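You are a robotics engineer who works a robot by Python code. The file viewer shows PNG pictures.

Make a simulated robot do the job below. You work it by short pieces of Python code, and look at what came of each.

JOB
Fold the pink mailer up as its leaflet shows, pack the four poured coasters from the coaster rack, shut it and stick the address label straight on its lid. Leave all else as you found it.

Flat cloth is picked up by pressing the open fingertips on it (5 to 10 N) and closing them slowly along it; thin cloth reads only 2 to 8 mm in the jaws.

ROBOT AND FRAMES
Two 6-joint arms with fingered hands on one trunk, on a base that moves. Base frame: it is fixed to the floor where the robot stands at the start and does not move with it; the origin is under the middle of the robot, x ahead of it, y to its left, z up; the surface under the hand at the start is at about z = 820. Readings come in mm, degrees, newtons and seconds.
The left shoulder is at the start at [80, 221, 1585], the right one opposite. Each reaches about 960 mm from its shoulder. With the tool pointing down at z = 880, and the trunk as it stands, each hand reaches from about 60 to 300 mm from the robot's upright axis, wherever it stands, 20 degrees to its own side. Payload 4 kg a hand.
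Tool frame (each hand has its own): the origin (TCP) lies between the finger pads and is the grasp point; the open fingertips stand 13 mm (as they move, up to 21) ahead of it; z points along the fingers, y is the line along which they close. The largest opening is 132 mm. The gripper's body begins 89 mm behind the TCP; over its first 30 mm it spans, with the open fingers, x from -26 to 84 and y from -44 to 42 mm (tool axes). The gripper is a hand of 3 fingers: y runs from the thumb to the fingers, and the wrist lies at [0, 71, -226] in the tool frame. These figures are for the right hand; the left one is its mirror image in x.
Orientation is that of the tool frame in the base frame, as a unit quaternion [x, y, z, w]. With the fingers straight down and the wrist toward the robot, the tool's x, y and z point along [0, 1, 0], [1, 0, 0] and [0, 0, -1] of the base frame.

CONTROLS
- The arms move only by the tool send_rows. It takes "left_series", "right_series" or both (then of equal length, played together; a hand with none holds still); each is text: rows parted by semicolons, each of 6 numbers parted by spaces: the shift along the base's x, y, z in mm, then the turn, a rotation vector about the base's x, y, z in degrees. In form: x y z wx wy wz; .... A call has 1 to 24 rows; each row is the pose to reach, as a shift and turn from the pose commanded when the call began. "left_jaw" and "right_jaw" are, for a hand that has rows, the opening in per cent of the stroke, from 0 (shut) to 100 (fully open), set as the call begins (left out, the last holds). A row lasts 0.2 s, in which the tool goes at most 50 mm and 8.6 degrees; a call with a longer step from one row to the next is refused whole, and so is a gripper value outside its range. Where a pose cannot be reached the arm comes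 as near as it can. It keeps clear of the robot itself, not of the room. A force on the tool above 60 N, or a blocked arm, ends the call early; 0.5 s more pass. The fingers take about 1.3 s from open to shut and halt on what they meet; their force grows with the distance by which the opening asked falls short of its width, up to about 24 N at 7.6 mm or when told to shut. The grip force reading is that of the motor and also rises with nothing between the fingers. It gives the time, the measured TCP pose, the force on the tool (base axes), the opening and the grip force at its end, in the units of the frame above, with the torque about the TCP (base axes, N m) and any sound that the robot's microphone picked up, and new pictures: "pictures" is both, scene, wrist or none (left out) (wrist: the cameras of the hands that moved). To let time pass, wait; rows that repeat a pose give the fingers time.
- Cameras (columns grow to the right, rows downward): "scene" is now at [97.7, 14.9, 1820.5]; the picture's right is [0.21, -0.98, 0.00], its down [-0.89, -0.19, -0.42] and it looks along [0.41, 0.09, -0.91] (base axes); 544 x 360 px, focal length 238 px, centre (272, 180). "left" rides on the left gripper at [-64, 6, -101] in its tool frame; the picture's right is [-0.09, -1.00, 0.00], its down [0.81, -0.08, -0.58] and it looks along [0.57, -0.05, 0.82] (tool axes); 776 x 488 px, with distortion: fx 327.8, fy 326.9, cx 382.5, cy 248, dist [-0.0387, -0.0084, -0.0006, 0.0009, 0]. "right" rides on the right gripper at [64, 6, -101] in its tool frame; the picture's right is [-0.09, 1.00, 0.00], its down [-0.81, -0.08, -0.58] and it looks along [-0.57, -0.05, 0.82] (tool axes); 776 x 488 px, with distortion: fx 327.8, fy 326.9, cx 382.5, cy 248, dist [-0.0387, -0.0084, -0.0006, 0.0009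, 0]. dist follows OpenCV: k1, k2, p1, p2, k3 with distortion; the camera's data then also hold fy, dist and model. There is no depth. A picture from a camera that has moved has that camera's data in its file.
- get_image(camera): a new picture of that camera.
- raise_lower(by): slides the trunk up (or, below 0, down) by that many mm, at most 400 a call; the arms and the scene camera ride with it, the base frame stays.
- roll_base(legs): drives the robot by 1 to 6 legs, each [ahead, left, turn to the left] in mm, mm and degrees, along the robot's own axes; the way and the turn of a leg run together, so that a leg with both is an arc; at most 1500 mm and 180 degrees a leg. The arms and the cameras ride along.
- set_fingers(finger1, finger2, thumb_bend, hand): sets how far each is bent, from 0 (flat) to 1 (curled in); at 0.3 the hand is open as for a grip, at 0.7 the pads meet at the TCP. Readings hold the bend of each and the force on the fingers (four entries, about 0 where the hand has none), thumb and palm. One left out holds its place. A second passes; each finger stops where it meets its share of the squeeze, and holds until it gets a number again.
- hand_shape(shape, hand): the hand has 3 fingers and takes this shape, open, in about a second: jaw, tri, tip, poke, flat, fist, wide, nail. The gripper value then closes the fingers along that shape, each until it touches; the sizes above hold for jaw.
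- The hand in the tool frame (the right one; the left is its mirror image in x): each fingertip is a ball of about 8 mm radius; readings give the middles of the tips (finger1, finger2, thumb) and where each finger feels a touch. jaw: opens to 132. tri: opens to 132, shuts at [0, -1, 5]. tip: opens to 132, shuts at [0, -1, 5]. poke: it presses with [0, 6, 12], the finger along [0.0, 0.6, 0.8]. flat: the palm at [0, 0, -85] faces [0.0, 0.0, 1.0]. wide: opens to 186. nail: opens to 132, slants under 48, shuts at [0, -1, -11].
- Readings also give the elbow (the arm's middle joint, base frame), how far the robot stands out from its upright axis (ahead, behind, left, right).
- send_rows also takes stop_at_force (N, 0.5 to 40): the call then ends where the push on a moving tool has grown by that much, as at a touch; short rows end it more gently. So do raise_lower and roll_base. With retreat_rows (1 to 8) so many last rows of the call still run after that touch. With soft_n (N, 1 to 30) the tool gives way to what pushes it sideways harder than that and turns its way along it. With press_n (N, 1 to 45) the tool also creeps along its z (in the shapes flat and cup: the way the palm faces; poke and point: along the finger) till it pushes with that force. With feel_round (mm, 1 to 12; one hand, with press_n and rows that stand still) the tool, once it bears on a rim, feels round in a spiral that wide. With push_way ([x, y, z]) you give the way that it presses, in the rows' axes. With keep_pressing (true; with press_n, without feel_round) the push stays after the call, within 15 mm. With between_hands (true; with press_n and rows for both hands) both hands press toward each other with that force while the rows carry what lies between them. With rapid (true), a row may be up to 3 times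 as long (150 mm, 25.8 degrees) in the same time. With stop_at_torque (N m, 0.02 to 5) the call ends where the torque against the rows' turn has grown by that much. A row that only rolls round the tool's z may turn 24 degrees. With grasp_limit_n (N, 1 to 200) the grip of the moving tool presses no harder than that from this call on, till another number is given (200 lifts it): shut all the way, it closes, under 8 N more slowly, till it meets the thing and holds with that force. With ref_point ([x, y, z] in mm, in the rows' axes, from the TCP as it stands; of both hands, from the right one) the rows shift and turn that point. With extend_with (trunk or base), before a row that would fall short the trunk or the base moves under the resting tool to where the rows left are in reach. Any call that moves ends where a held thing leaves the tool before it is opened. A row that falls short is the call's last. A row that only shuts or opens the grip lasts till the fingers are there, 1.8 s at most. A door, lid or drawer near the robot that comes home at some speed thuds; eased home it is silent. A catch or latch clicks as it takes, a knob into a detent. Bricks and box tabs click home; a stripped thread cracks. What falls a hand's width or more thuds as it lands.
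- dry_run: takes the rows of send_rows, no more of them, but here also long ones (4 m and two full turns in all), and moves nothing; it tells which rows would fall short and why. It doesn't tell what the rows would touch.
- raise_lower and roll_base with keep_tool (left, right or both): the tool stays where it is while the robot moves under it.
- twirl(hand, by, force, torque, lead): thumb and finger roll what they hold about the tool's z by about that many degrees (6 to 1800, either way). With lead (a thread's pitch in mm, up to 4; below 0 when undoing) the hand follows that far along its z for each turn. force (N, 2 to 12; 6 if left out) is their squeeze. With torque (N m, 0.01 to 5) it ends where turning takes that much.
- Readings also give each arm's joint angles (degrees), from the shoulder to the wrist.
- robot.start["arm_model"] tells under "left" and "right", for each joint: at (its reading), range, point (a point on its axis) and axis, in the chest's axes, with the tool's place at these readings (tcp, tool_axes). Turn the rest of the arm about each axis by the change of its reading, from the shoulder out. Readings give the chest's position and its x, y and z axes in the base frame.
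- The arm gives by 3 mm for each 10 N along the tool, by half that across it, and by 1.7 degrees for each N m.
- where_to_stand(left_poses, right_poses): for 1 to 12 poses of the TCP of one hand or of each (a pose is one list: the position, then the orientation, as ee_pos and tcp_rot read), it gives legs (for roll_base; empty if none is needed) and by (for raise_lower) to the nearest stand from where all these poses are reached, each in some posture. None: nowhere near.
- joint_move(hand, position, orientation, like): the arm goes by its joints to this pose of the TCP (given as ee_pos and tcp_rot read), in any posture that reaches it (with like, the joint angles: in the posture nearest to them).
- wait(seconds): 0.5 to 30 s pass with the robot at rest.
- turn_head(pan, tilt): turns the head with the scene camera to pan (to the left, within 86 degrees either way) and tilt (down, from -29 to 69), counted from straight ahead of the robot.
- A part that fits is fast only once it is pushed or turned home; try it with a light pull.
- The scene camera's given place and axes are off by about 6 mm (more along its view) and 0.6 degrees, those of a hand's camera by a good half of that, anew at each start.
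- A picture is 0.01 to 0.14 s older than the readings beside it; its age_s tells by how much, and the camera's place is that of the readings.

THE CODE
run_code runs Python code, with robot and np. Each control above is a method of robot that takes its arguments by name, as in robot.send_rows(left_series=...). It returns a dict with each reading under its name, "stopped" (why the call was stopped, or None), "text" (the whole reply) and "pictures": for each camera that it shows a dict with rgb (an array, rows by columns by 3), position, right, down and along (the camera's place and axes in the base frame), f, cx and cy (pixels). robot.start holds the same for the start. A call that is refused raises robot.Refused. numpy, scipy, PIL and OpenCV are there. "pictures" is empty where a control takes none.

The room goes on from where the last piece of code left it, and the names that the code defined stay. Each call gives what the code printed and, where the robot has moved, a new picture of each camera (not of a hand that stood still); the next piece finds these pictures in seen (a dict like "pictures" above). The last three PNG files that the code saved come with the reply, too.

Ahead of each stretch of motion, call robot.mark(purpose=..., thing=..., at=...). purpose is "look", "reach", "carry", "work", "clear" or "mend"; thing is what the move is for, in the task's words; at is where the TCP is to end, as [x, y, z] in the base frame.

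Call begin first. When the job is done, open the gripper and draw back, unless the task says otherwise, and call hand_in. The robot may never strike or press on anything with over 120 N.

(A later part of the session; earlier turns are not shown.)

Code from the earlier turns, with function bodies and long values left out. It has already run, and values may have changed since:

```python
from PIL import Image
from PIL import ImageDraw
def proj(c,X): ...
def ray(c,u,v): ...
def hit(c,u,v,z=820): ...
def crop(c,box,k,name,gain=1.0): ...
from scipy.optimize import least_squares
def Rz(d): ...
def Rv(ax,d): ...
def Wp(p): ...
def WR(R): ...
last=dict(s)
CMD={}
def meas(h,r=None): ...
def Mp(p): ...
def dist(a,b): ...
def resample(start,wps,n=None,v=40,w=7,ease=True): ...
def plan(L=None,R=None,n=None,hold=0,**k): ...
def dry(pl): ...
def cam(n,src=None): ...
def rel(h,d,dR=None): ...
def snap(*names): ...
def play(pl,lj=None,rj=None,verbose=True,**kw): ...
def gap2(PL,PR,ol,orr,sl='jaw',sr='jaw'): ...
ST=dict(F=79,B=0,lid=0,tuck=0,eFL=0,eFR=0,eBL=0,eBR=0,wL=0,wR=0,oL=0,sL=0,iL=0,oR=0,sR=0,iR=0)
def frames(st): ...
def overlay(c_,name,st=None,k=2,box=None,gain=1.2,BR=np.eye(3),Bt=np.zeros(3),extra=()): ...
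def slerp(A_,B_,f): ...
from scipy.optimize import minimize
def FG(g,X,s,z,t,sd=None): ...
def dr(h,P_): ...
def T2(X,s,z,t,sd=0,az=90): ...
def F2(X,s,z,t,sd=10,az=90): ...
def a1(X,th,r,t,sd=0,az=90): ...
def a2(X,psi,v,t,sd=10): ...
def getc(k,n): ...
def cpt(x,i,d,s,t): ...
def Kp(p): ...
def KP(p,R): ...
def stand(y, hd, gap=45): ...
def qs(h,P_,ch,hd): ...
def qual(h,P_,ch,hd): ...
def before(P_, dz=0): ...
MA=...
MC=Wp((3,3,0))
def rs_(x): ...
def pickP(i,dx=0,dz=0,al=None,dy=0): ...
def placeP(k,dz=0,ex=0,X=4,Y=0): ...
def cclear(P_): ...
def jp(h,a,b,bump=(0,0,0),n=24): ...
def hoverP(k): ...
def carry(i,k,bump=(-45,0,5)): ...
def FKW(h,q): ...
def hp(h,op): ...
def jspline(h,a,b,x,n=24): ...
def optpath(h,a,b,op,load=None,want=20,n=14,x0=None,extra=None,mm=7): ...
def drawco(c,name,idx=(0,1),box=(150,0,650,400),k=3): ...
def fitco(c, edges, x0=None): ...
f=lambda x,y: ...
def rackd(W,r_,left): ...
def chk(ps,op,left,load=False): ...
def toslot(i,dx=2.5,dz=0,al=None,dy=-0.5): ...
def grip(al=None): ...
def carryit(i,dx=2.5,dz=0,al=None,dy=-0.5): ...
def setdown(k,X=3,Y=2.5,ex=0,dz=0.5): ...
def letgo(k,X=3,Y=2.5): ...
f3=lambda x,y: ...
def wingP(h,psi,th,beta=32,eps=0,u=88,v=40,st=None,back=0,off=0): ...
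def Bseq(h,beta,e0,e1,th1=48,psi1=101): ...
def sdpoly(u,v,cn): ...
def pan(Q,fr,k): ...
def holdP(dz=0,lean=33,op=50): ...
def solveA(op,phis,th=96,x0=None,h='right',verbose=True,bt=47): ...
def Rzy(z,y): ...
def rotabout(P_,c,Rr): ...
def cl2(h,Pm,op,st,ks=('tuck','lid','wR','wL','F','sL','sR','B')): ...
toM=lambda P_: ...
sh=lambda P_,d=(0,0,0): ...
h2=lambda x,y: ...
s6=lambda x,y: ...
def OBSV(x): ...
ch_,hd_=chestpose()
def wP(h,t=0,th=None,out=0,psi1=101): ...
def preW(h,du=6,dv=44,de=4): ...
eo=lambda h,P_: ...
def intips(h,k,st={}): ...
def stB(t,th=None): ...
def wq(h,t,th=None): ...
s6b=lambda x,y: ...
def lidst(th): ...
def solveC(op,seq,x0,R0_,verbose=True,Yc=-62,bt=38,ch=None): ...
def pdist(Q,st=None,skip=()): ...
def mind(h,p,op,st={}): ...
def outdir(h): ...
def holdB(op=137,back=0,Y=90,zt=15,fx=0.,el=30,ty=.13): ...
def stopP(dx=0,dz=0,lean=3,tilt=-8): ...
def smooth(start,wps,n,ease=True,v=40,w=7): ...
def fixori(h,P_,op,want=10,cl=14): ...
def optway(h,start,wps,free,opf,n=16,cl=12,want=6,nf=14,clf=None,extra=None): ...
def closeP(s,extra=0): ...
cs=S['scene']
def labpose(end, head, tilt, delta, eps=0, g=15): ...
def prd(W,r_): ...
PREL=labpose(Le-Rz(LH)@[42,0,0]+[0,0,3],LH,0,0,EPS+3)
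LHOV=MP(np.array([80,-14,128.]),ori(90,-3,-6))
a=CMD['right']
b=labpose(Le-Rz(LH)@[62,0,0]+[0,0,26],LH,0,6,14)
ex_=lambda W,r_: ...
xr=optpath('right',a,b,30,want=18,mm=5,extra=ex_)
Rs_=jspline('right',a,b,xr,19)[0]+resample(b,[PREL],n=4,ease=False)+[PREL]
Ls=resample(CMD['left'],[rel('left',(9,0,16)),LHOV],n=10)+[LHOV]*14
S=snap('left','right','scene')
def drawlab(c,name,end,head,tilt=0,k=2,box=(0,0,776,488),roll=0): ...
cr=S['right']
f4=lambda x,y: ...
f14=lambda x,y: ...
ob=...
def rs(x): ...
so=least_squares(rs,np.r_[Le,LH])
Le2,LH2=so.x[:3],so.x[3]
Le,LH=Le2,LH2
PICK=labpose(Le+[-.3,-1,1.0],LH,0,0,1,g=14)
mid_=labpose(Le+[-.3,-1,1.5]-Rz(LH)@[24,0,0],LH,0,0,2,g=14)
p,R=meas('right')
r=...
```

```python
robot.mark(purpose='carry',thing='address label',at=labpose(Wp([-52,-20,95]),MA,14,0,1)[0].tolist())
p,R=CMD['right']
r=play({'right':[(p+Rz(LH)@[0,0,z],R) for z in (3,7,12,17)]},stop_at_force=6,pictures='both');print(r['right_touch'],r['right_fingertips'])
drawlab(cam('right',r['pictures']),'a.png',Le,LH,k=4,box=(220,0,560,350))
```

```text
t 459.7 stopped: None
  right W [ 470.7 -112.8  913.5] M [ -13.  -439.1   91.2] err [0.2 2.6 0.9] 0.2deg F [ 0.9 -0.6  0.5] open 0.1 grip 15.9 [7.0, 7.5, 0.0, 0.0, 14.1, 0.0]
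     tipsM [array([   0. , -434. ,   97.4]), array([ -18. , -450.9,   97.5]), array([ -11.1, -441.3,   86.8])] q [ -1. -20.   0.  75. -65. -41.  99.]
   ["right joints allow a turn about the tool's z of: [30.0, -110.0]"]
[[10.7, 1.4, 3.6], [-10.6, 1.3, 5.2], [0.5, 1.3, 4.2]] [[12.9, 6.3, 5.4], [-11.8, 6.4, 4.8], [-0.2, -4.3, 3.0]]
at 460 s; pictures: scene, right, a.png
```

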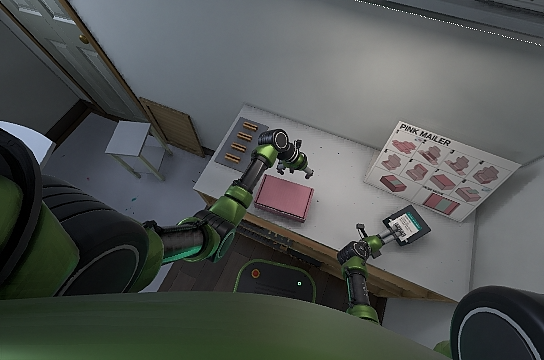

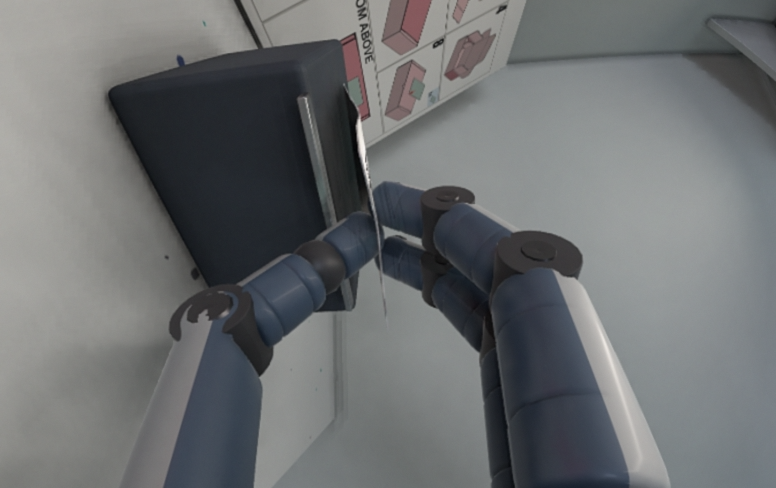

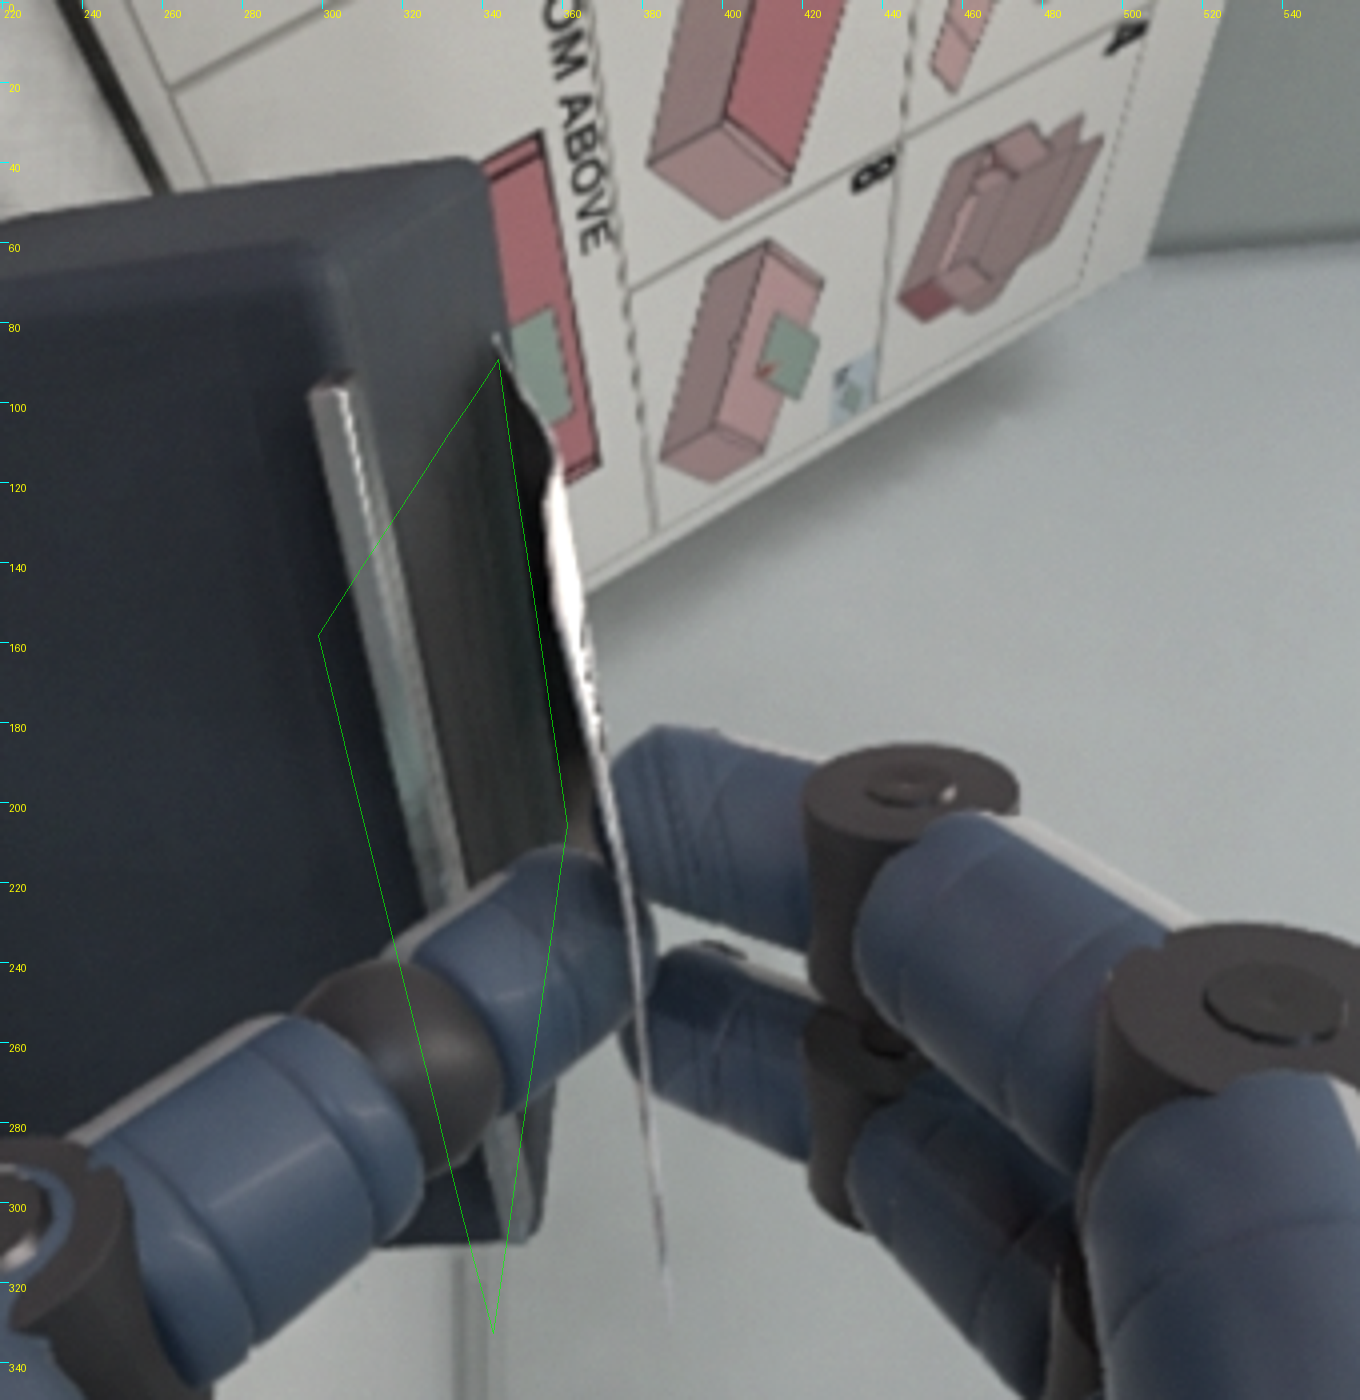

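```python
r=play({'right':[(p+Rz(LH)@[x,0,z],R) for x,z in ((1,23),(2,30),(3.5,38),(5,46),(6,54))]},stop_at_force=5,pictures='both');print(r['right_touch'],r['right_fingertips'])
drawlab(cam('right',r['pictures']),'a.png',Le,LH,k=4,box=(200,0,540,350));crop(cam('scene',r['pictures']),(360,190,445,260),10,'b.png')
```

```text
t 461.7 stopped: None
  right W [ 475.9 -117.8  949.5] M [  -7.3 -443.5  127.2] err [ 1.7  2.3 -0.1] 0.2deg F [ 0.3 -0.6 -0.1] open 0.1 grip 16.3 [7.3, 7.2, 0.0, 0.0, 14.1, 0.1]
     tipsM [array([   5.7, -438.4,  133.4]), array([ -12.3, -455.3,  133.5]), array([  -5.4, -445.7,  121.6])] q [  1. -24.   0.  85. -59. -43.  90.]
   ["right joints allow a turn about the tool's z of: [30.0, -210.0]"]
[[11.9, 0.3, 4.4], [-10.5, 1.0, 4.8], [-0.2, 0.8, 3.5]] [[12.9, 6.3, 5.4], [-11.8, 6.4, 4.8], [-0.2, -5.5, 3.0]]
at 462 s; pictures: scene, right, a.png, b.png
```

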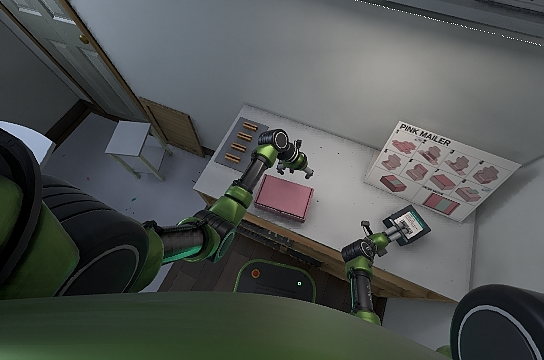

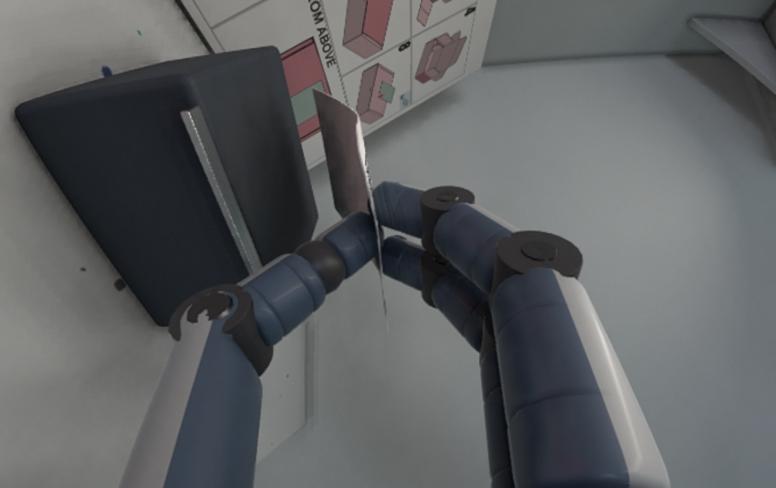

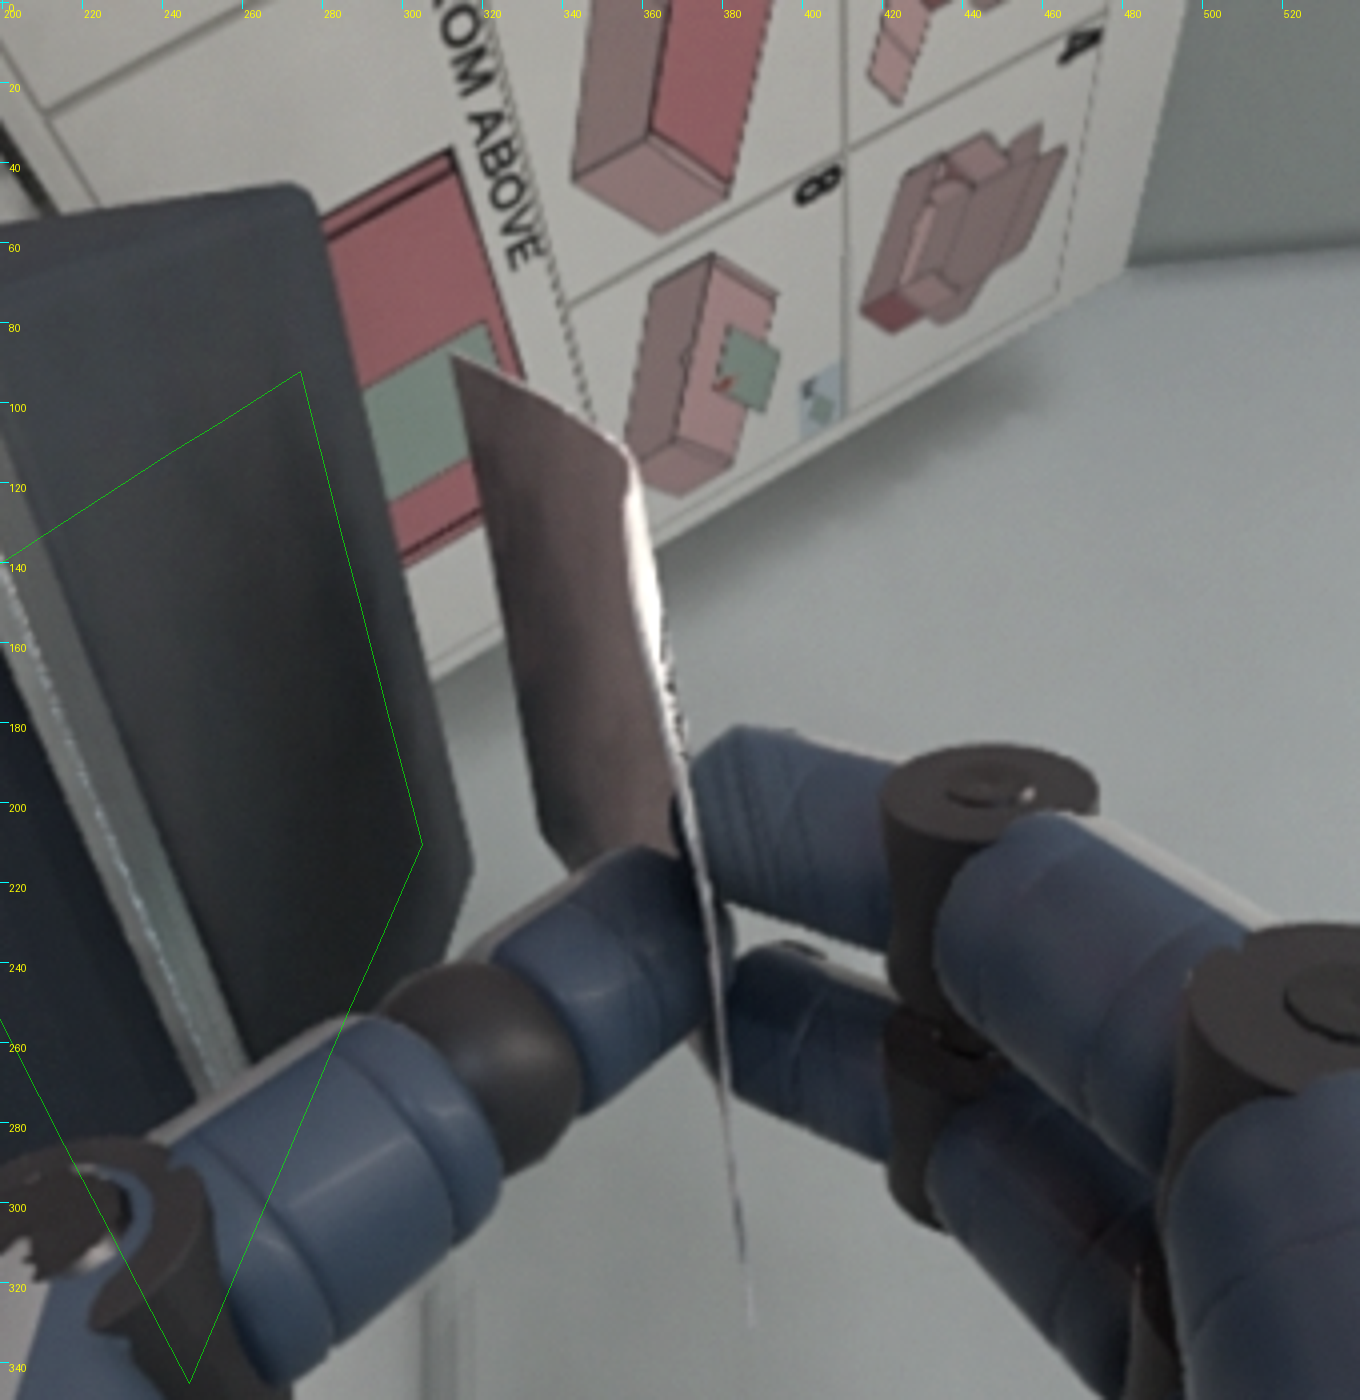

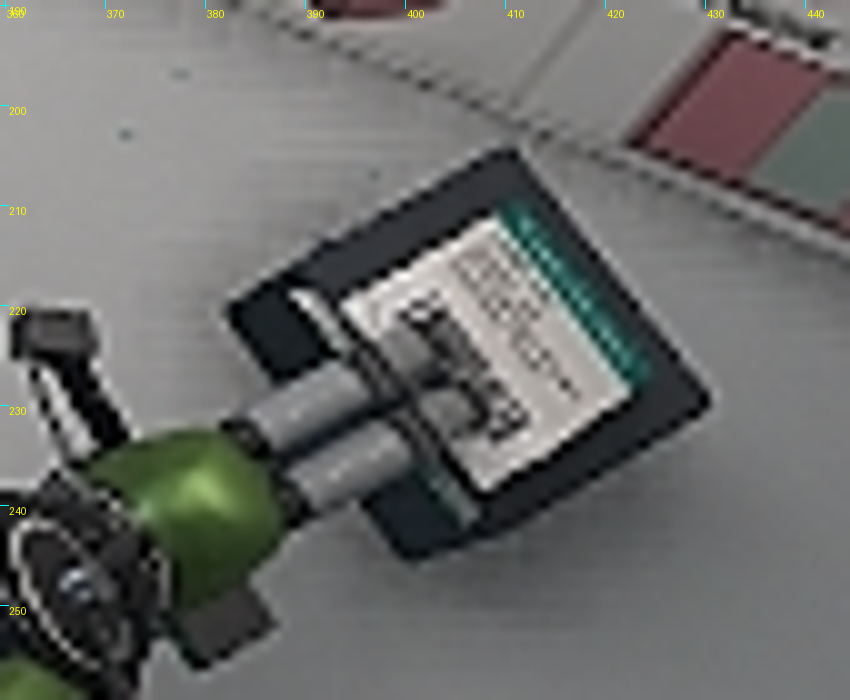

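```python
cr=cam('right',r['pictures']);f4=lambda x,y:np.array([200+x/4-.5,y/4-.5])
p,R=meas('right')
def onx(c_,px,x):
    o=R.T@(c_['position']-p);d=R.T@ray(c_,*px);return o+d*(x-o[0])/d[0]
for px in [(640,590),(626,500),(628,455),(590,420),(530,385),(451,354)]: print(onx(cr,f4(*px),37.2))
print(onx(cr,f4(542,832),-38.8),onx(cr,f4(752,1322),-38.8))
# elastica of N links with gravity
def chain(al,k,N=12,L=100,slope0=0):
    l=L/N;th=np.full(N,np.radians(al+slope0))
    for it in range(60):
        x=np.r_[0,np.cumsum(l*np.cos(th))];xm=(x[1:]+x[:-1])/2
        M=np.array([(xm[i:]-x[i]).sum()*l for i in range(N)]);M[0]*=.5
        th=.5*th+.5*(np.radians(al+slope0)+np.cumsum(M*l/k))
    return np.c_[np.r_[0,np.cumsum(l*np.cos(th))],-np.r_[0,np.cumsum(l*np.sin(th))]],np.degrees(th[-1])
for k in (2.5e5,3e5,4e5):
    for al in (1,13,25): print(k,al,chain(al,k)[0][[3,6,9,12]].ravel(),chain(al,k)[1])
```

```text
[ 37.2   2.  -17.6]
[37.2 -0.4  4.8]
[37.2 -1.3 20. ]
[37.2 -6.2 36.8]
[ 37.2 -15.1  59.8]
[ 37.2 -29.7  89.8]
[-38.8 -31.7  97.6] [-38.8   2.7 -11.6]
250000.0 1 [ 24.3  -5.2  46.7 -16.4  67.7 -29.9  88.3 -44. ] 34.563684166868285
250000.0 13 [ 22.9  -9.8  43.1 -24.5  61.8 -41.1  80.  -58.2] 43.23829165250468
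250000.0 25 [ 20.7 -13.9  38.3 -31.6  54.4 -50.8  70.  -70.3] 51.333276750524234
300000.0 1 [ 24.5  -4.6  47.5 -14.3  69.5 -26.2  91.2 -38.6] 29.947170618820767
300000.0 13 [ 23.2  -9.2  44.1 -22.8  63.8 -38.2  83.2 -54. ] 39.29009653928364
300000.0 25 [ 21.  -13.5  39.4 -30.4  56.5 -48.6  73.2 -67.2] 48.0365375857102
400000.0 1 [ 24.7  -3.6  48.5 -11.4  71.6 -20.8  94.5 -30.8] 23.557570284151804
400000.0 13 [ 23.5  -8.5  45.4 -20.5  66.5 -33.9  87.3 -47.8] 33.74879040415882
400000.0 25 [ 21.4 -12.9  40.8 -28.6  59.3 -45.4  77.5 -62.6] 43.36177088492357
at 462 s; pictures: none, as the robot has not moved
```

```python
LG={'dy':0.,'head':0.}
def gripP(X,Y,z,al,dh=0):
    R=WR(Rz(dh)@Rv([0,1,0],al)@np.array([[0,0,1.],[1,0,0],[0,1,0]]));return (Wp([X,Y,z])-R@[0,0,4.5],R)
HOVL=gripP(-25.5,-21.5,135,15)
Rc=CMD['right'][1]
wps=[(np.array([468,-50,962.]),slerp(Rc,HOVL[1],.2)),(np.array([468,130,972.]),slerp(Rc,HOVL[1],.7)),gripP(-33,-60,146,13)]+[HOVL]
path=smooth(CMD['right'],wps,18)
print([int(qual('right',p,ch_,hd_)) for p in path],[gap2(CMD['left'],p,84,0)[0] for p in path[8:]],np.array([dist(a,b) for a,b in zip([CMD['right']]+path,path)]).max(0))
d=dry({'right':path})
if 'every row is in reach' in d['text']:
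    r=play({'right':path+[HOVL]*2},pictures='both');print(r['right_touch'])
    S=snap('left','right','scene');overlay(S['left'],'a.png',k=3,box=(150,120,600,440));crop(S['right'],(200,0,540,350),4,'b.png',1.2)
```

```text
[22, 27, 35, 37, 36, 36, 36, 37, 38, 39, 41, 43, 45, 45, 45, 44, 44, 44] [168, 145, 125, 109, 97, 91, 89, 87, 77, 66] [30.3  4. ]
every row is in reach
right fingertips at the last pose, as now bent (base frame): [[507.0, 318.0, 964.0], [505.0, 294.0, 963.0], [501.0, 307.0, 952.0]]
t 465.9 stopped: None
  right W [499.5 307.7 959. ] M [-29.4 -17.9 136.7] err [0.8 3.5 0.5] 0.2deg F [ 0.4 -0.2  0.2] open 0.1 grip 15.4 [7.8, 7.3, 0.1, 0.0, 14.5, 0.0]
     tipsM [array([-23.4,  -5.9, 142.1]), array([-23.2, -29.8, 141.7]), array([-28. , -18.2, 130.6])] q [-64. -10.   0.  86. -36. -68.  82.]
   ["right joints allow a turn about the tool's z of: [60.0, -280.0]"]
[[11.2, 1.6, 4.7], [-12.1, 0.8, 4.3], [-0.8, 1.2, 4.5]]
at 466 s; pictures: scene, right, a.png, b.png
```

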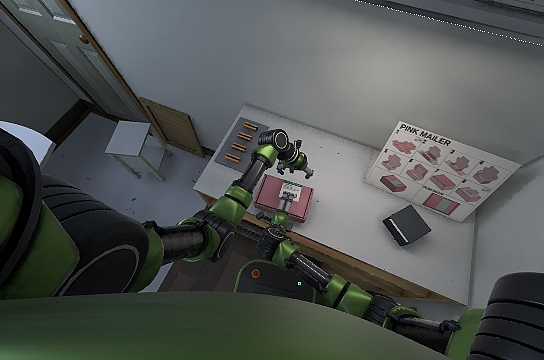

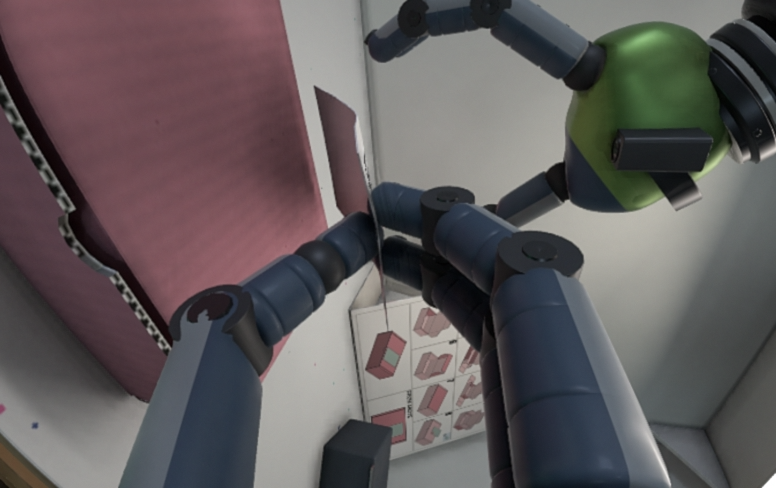

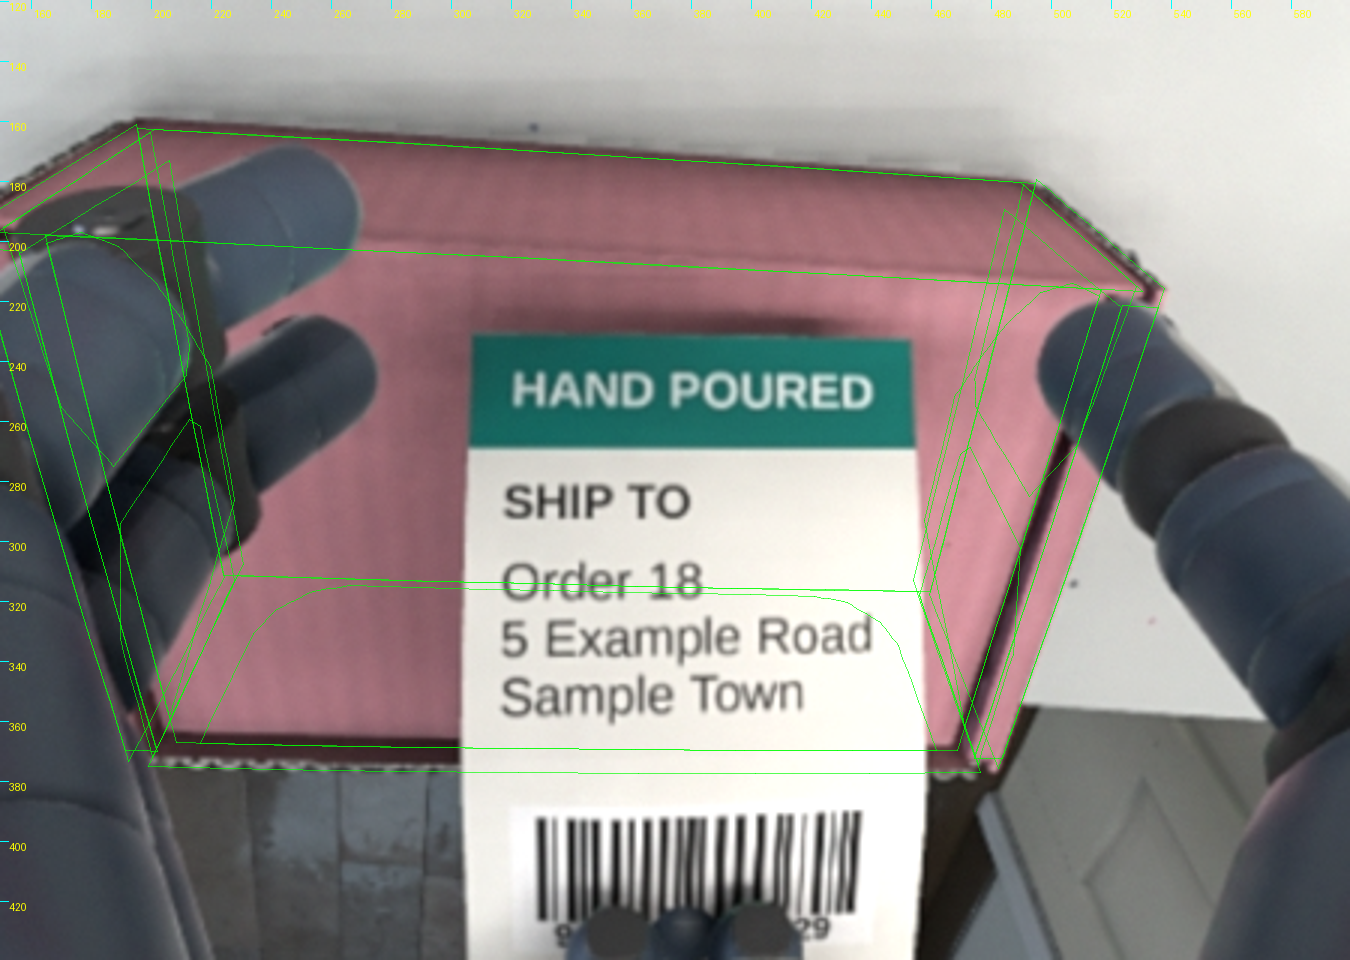

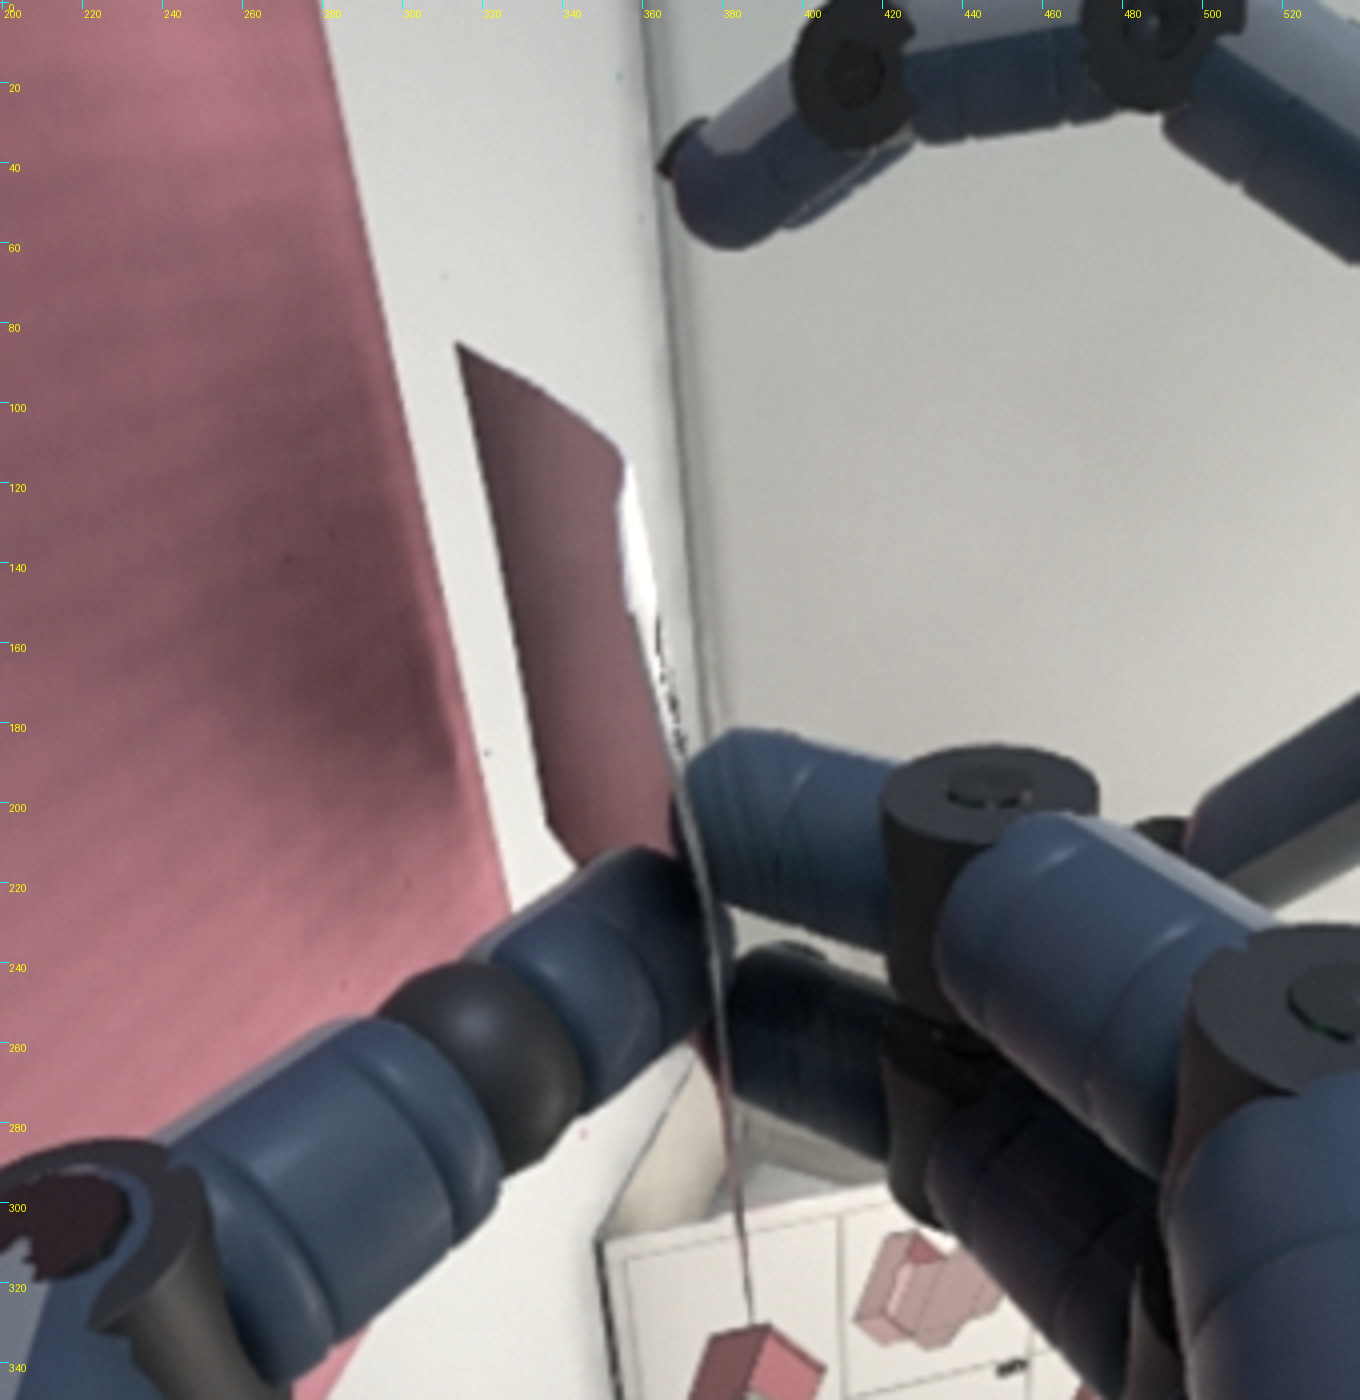

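```python
cl,cr=S['left'],S['right'];f3=lambda x,y:np.array([150+x/3-.5,120+y/3-.5])
def subedge(c_,p0,p1,n=12,w=4,ch=None):
    img=c_['rgb'].astype(float);img=img.mean(2) if ch is None else img@np.array(ch,float)
    from scipy.ndimage import map_coordinates
    p0,p1=np.array(p0,float),np.array(p1,float);d=(p1-p0)/np.linalg.norm(p1-p0);nn=np.array([-d[1],d[0]]);o=[]
    for t in np.linspace(0,1,n):
        c0=p0+(p1-p0)*t;s=np.arange(-w,w+.01,.25);pr=np.mean([map_coordinates(img,[(c0+d*k+nn*s[:,None])[:,1],(c0+d*k+nn*s[:,None])[:,0]],order=3) for k in(-1,0,1)],0)
        g=np.abs(np.gradient(pr));i=g.argmax();j=slice(max(0,i-4),i+5);o.append(c0+nn*(s[j]*g[j]**2).sum()/(g[j]**2).sum())
    return np.array(o)
def lineM(c_,px,z):
    Q=np.array([Mp(hit(c_,*q,z=MC[2]+z)) for q in px]);m=Q.mean(0);d=np.linalg.svd(Q[:,:2]-m[:2])[2][0];res=(Q[:,:2]-m[:2])@[-d[1],d[0]]
    return m[:2],(np.degrees(np.arctan2(d[1],d[0]))+45)%90-45,res.std().round(2)
print('back bottom',lineM(cl,subedge(cl,f3(200,122),f3(1000,177)),0))
print('lid front L',lineM(cl,subedge(cl,f3(200,733),f3(440,738),w=2.5),65),'lid right',lineM(cl,subedge(cl,f3(1055,450),f3(965,720),w=2),67))
print('outer right',lineM(cl,subedge(cl,f3(1085,500),f3(1022,700),w=3),69))
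def tri2(a,pa,b,pb):
    da,db=ray(a,*pa),ray(b,*pb);t=np.linalg.lstsq(np.c_[da,-db],b['position']-a['position'],rcond=None)[0];A=a['position']+da*t[0];B=b['position']+db*t[1];return Mp(A),Mp(B)
print(tri2(cl,f3(472,334),cr,f4(456,342)),tri2(cl,f3(911,340),cr,f4(548,824)))
far=subedge(cl,f3(490,334),f3(895,340),ch=[1,0,0])
for z in (86,88,90): print(z,lineM(cl,far,z),[Mp(hit(cl,*q,z=MC[2]+z)) for q in (f3(472,334),f3(911,340))])
crop(cl,(270,380,500,488),5,'a.png')
```

```text
back bottom (array([69. , -0.6]), np.float64(-0.5601911419115311), np.float64(0.1))
lid front L (array([-62.3,  63.4]), np.float64(-0.66863162563277), np.float64(0.17)) lid right (array([ -9. , -96.8]), np.float64(-1.5530808481773875), np.float64(0.03))
outer right (array([ -11.6, -109.2]), np.float64(0.6148891878730183), np.float64(0.51))
(array([58.5, 20.6, 81.8]), array([58.7, 21.9, 81.9])) (array([ 60.9, -56.8,  81.2]), array([ 61.4, -55.2,  80.4]))
86 (array([ 61.7, -17.3]), np.float64(1.9550204177494521), np.float64(0.12)) [array([60.6, 20. , 86. ]), array([ 63.3, -55.1,  86. ])]
88 (array([ 62.7, -17.1]), np.float64(1.9550204177494095), np.float64(0.12)) [array([61.6, 19.7, 88. ]), array([ 64.2, -54.3,  88. ])]
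90 (array([ 63.7, -16.9]), np.float64(1.9550204177494521), np.float64(0.12)) [array([62.6, 19.4, 90. ]), array([ 65.2, -53.6,  90. ])]
at 466 s; pictures: a.png
```

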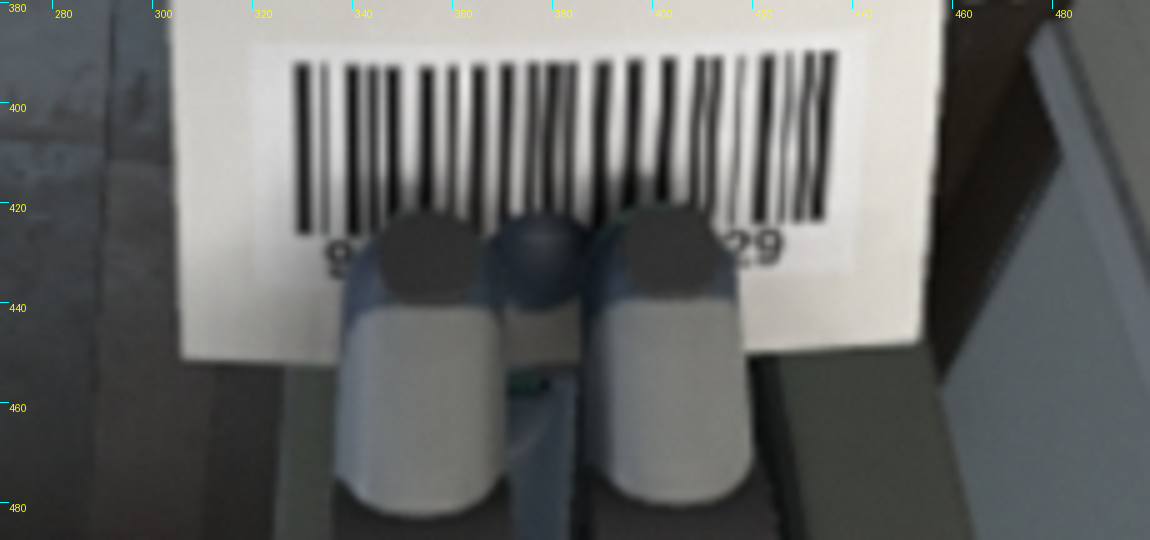

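```python
f5=lambda x,y:np.array([270+x/5-.5,380+y/5-.5])
for z in (138,140,142):
    a,b=[Mp(hit(cl,*q,z=MC[2]+z)) for q in (f5(181,359),f5(920,341))];print(z,a,b,(a+b)/2,np.linalg.norm(a-b),np.degrees(np.arctan2(-(a-b)[0],(a-b)[1])))
for z in (81,83):
    a,b=[Mp(hit(cl,*q,z=MC[2]+z)) for q in (f3(472,334),f3(911,340))];print(z,a,b,(a+b)/2,np.linalg.norm(a-b))
p,R=meas('right');print('hand heading',np.degrees(np.arctan2(R[1,2],R[0,2]))-MA,'roll',np.degrees(np.arcsin(R[2,0])))
print([Mp(hit(cl,*h2(*q),z=MC[2]+z)) for q,z in (((270,381),69),((1076,432),69),((388,742),69),((962,756),69),((382,319),0),((993,359),0))])
print('in tool',[R.T@(Wp(q)-p) for q in ([58.6,21.2,81.8],[61.1,-56,80.8])])
cs=S['scene'];overlay(cs,'s.png',k=12,box=(245,160,330,235))
```

```text
138 [-44.5  17.4 138. ] [-43.6 -63.1 138. ] [-44.1 -22.8 138. ] 80.5239395701237 0.6080069339380199
140 [-40.8  17.  140. ] [-39.9 -61.8 140. ] [-40.4 -22.4 140. ] 78.86988026539248 0.6080069339380506
142 [-37.1  16.6 142. ] [-36.2 -60.6 142. ] [-36.7 -22.  142. ] 77.21582096066128 0.6080069339380826
81 [58.  20.7 81. ] [ 60.8 -56.8  81. ] [ 59.4 -18.1  81. ] 77.57383974774605
83 [59.1 20.4 83. ] [ 61.8 -56.1  83. ] [ 60.4 -17.9  83. ] 76.56877098528014
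hand heading -0.09581031658815675 roll -0.004126509322252248
[array([ 71.2, 110.8,  69. ]), array([  68.5, -109. ,   69. ]), array([-65.7, 107.5,  69. ]), array([ -71. , -108.3,   69. ]), array([ 69.4, 112.2,   0. ]), array([  68.4, -110.3,    0. ])]
in tool [array([ 39.3, -30.5,  99.1]), array([-37.9, -30.8, 101.9])]
at 466 s; pictures: s.png
```

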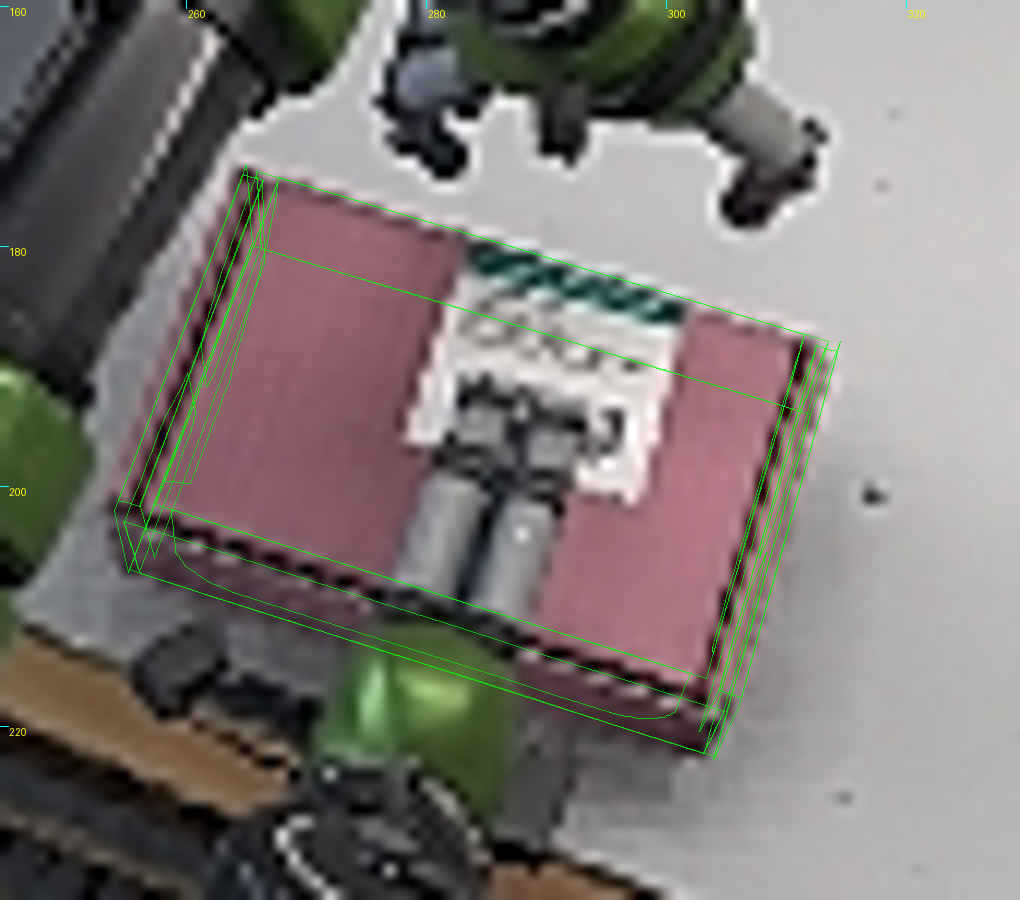

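```python
def lay(al,h,k=4.0e5,L=101,N=12):
    l=L/N
    def E(th):
        z=-np.r_[0,np.cumsum(l*np.sin(th))];zm=(z[1:]+z[:-1])/2
        dth=np.diff(np.r_[np.radians(al),th]);w=np.r_[2,np.ones(N-1)]
        return .5*k*(w*dth**2).sum()/l+l*zm.sum()+50*(np.maximum(0,-h-z)**2).sum()
    th=minimize(E,np.full(N,np.radians(al)),method='BFGS').x
    x=np.r_[0,np.cumsum(l*np.cos(th))];z=-np.r_[0,np.cumsum(l*np.sin(th))];return x,z+h
x,z=lay(15,200);print(x[-1],z[-1]-200)
x0,z0=x[-1],z[-1]-200
ST.update(lidst(-2));FR=frames(ST)
LAY=[]
for al,gz in ((16,127),(18,120),(21,113),(24,107),(27,102),(30,98.5)):
    x,z=lay(al,gz-69.8);LAY.append((al,gz,x[-1]));P_=gripP(60-x[-1],-20,gz,al)
    print(al,gz,x[-1].round(1),z[[4,6,8,10,12]],cl2('right',toM(P_),-4,{},ks=('lid','F')),cl2('right',toM(P_),9,{},ks=('lid','F')),int(qual('right',P_,ch_,hd_)))
```

```text
86.27439111392896 -51.51604425220245
16 127 85.5 [43.3 34.2 24.4 14.5  4.4] {'lid': (23.6, 't_mid'), 'F': (16.5, 't_mid')} {'lid': (22.8, 't_mid'), 'F': (15.0, 't_mid')} 44
18 120 87.3 [36.1 27.4 18.3  9.1 -0.1] {'lid': (20.4, 't_mid'), 'F': (12.4, 't_mid')} {'lid': (19.1, 't_mid'), 'F': (11.6, 't_mid')} 44
21 113 91.1 [29.2 21.7 14.2  6.9 -0.3] {'lid': (18.4, 't_mid'), 'F': (10.9, 't_mid')} {'lid': (16.8, 't_mid'), 'F': (9.5, 't_mid')} 43
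24 107 93.6 [23.2 16.5 10.4  4.8 -0.4] {'lid': (16.1, 't_mid'), 'F': (8.8, 't_mid')} {'lid': (14.5, 't_mid'), 'F': (7.3, 't_mid')} 43
27 102 95.1 [18.  12.1  7.2  3.  -0.5] {'lid': (14.3, 't_mid'), 'F': (7.1, 't_mid')} {'lid': (11.8, 't_mid'), 'F': (5.4, 't_mid')} 42
30 98.5 95.8 [14.1  8.7  4.6  1.7 -0.6] {'lid': (12.7, 't_mid'), 'F': (6.0, 't_mid')} {'lid': (10.7, 't_mid'), 'F': (4.7, 't_mid')} 41
at 466 s; pictures: none, as the robot has not moved
```

```python
DH=-2.2
P1=gripP(-25.3,-19.4,127.8,15.3,DH)
r=play({'right':resample(CMD['right'],[P1],n=3)+[P1]*2})
S=snap('left','right');cl,cr=S['left'],S['right']
overlay(cl,'a.png',k=3,box=(150,140,600,470));crop(cr,(200,0,540,350),4,'b.png',1.2)
```

```text
t 466.9 stopped: None
  right W [500.3 310.4 952.6] M [-28.9 -15.2 130.3] err [1.1 4.  1.3] 0.3deg F [ 1.1 -0.3 -0.8] open 0.1 grip 15.7 [7.9, 7.3, 0.0, 0.0, 14.5, 0.0]
     tipsM [array([-22.5,  -3.3, 135.7]), array([-23.1, -27.2, 135.3]), array([-27.5, -15.4, 124.2])] q [-64.  -8.   0.  83. -36. -68.  84.]
   ["right joints allow a turn about the tool's z of: [60.0, -280.0]"]
at 467 s; pictures: scene, right, a.png, b.png
```

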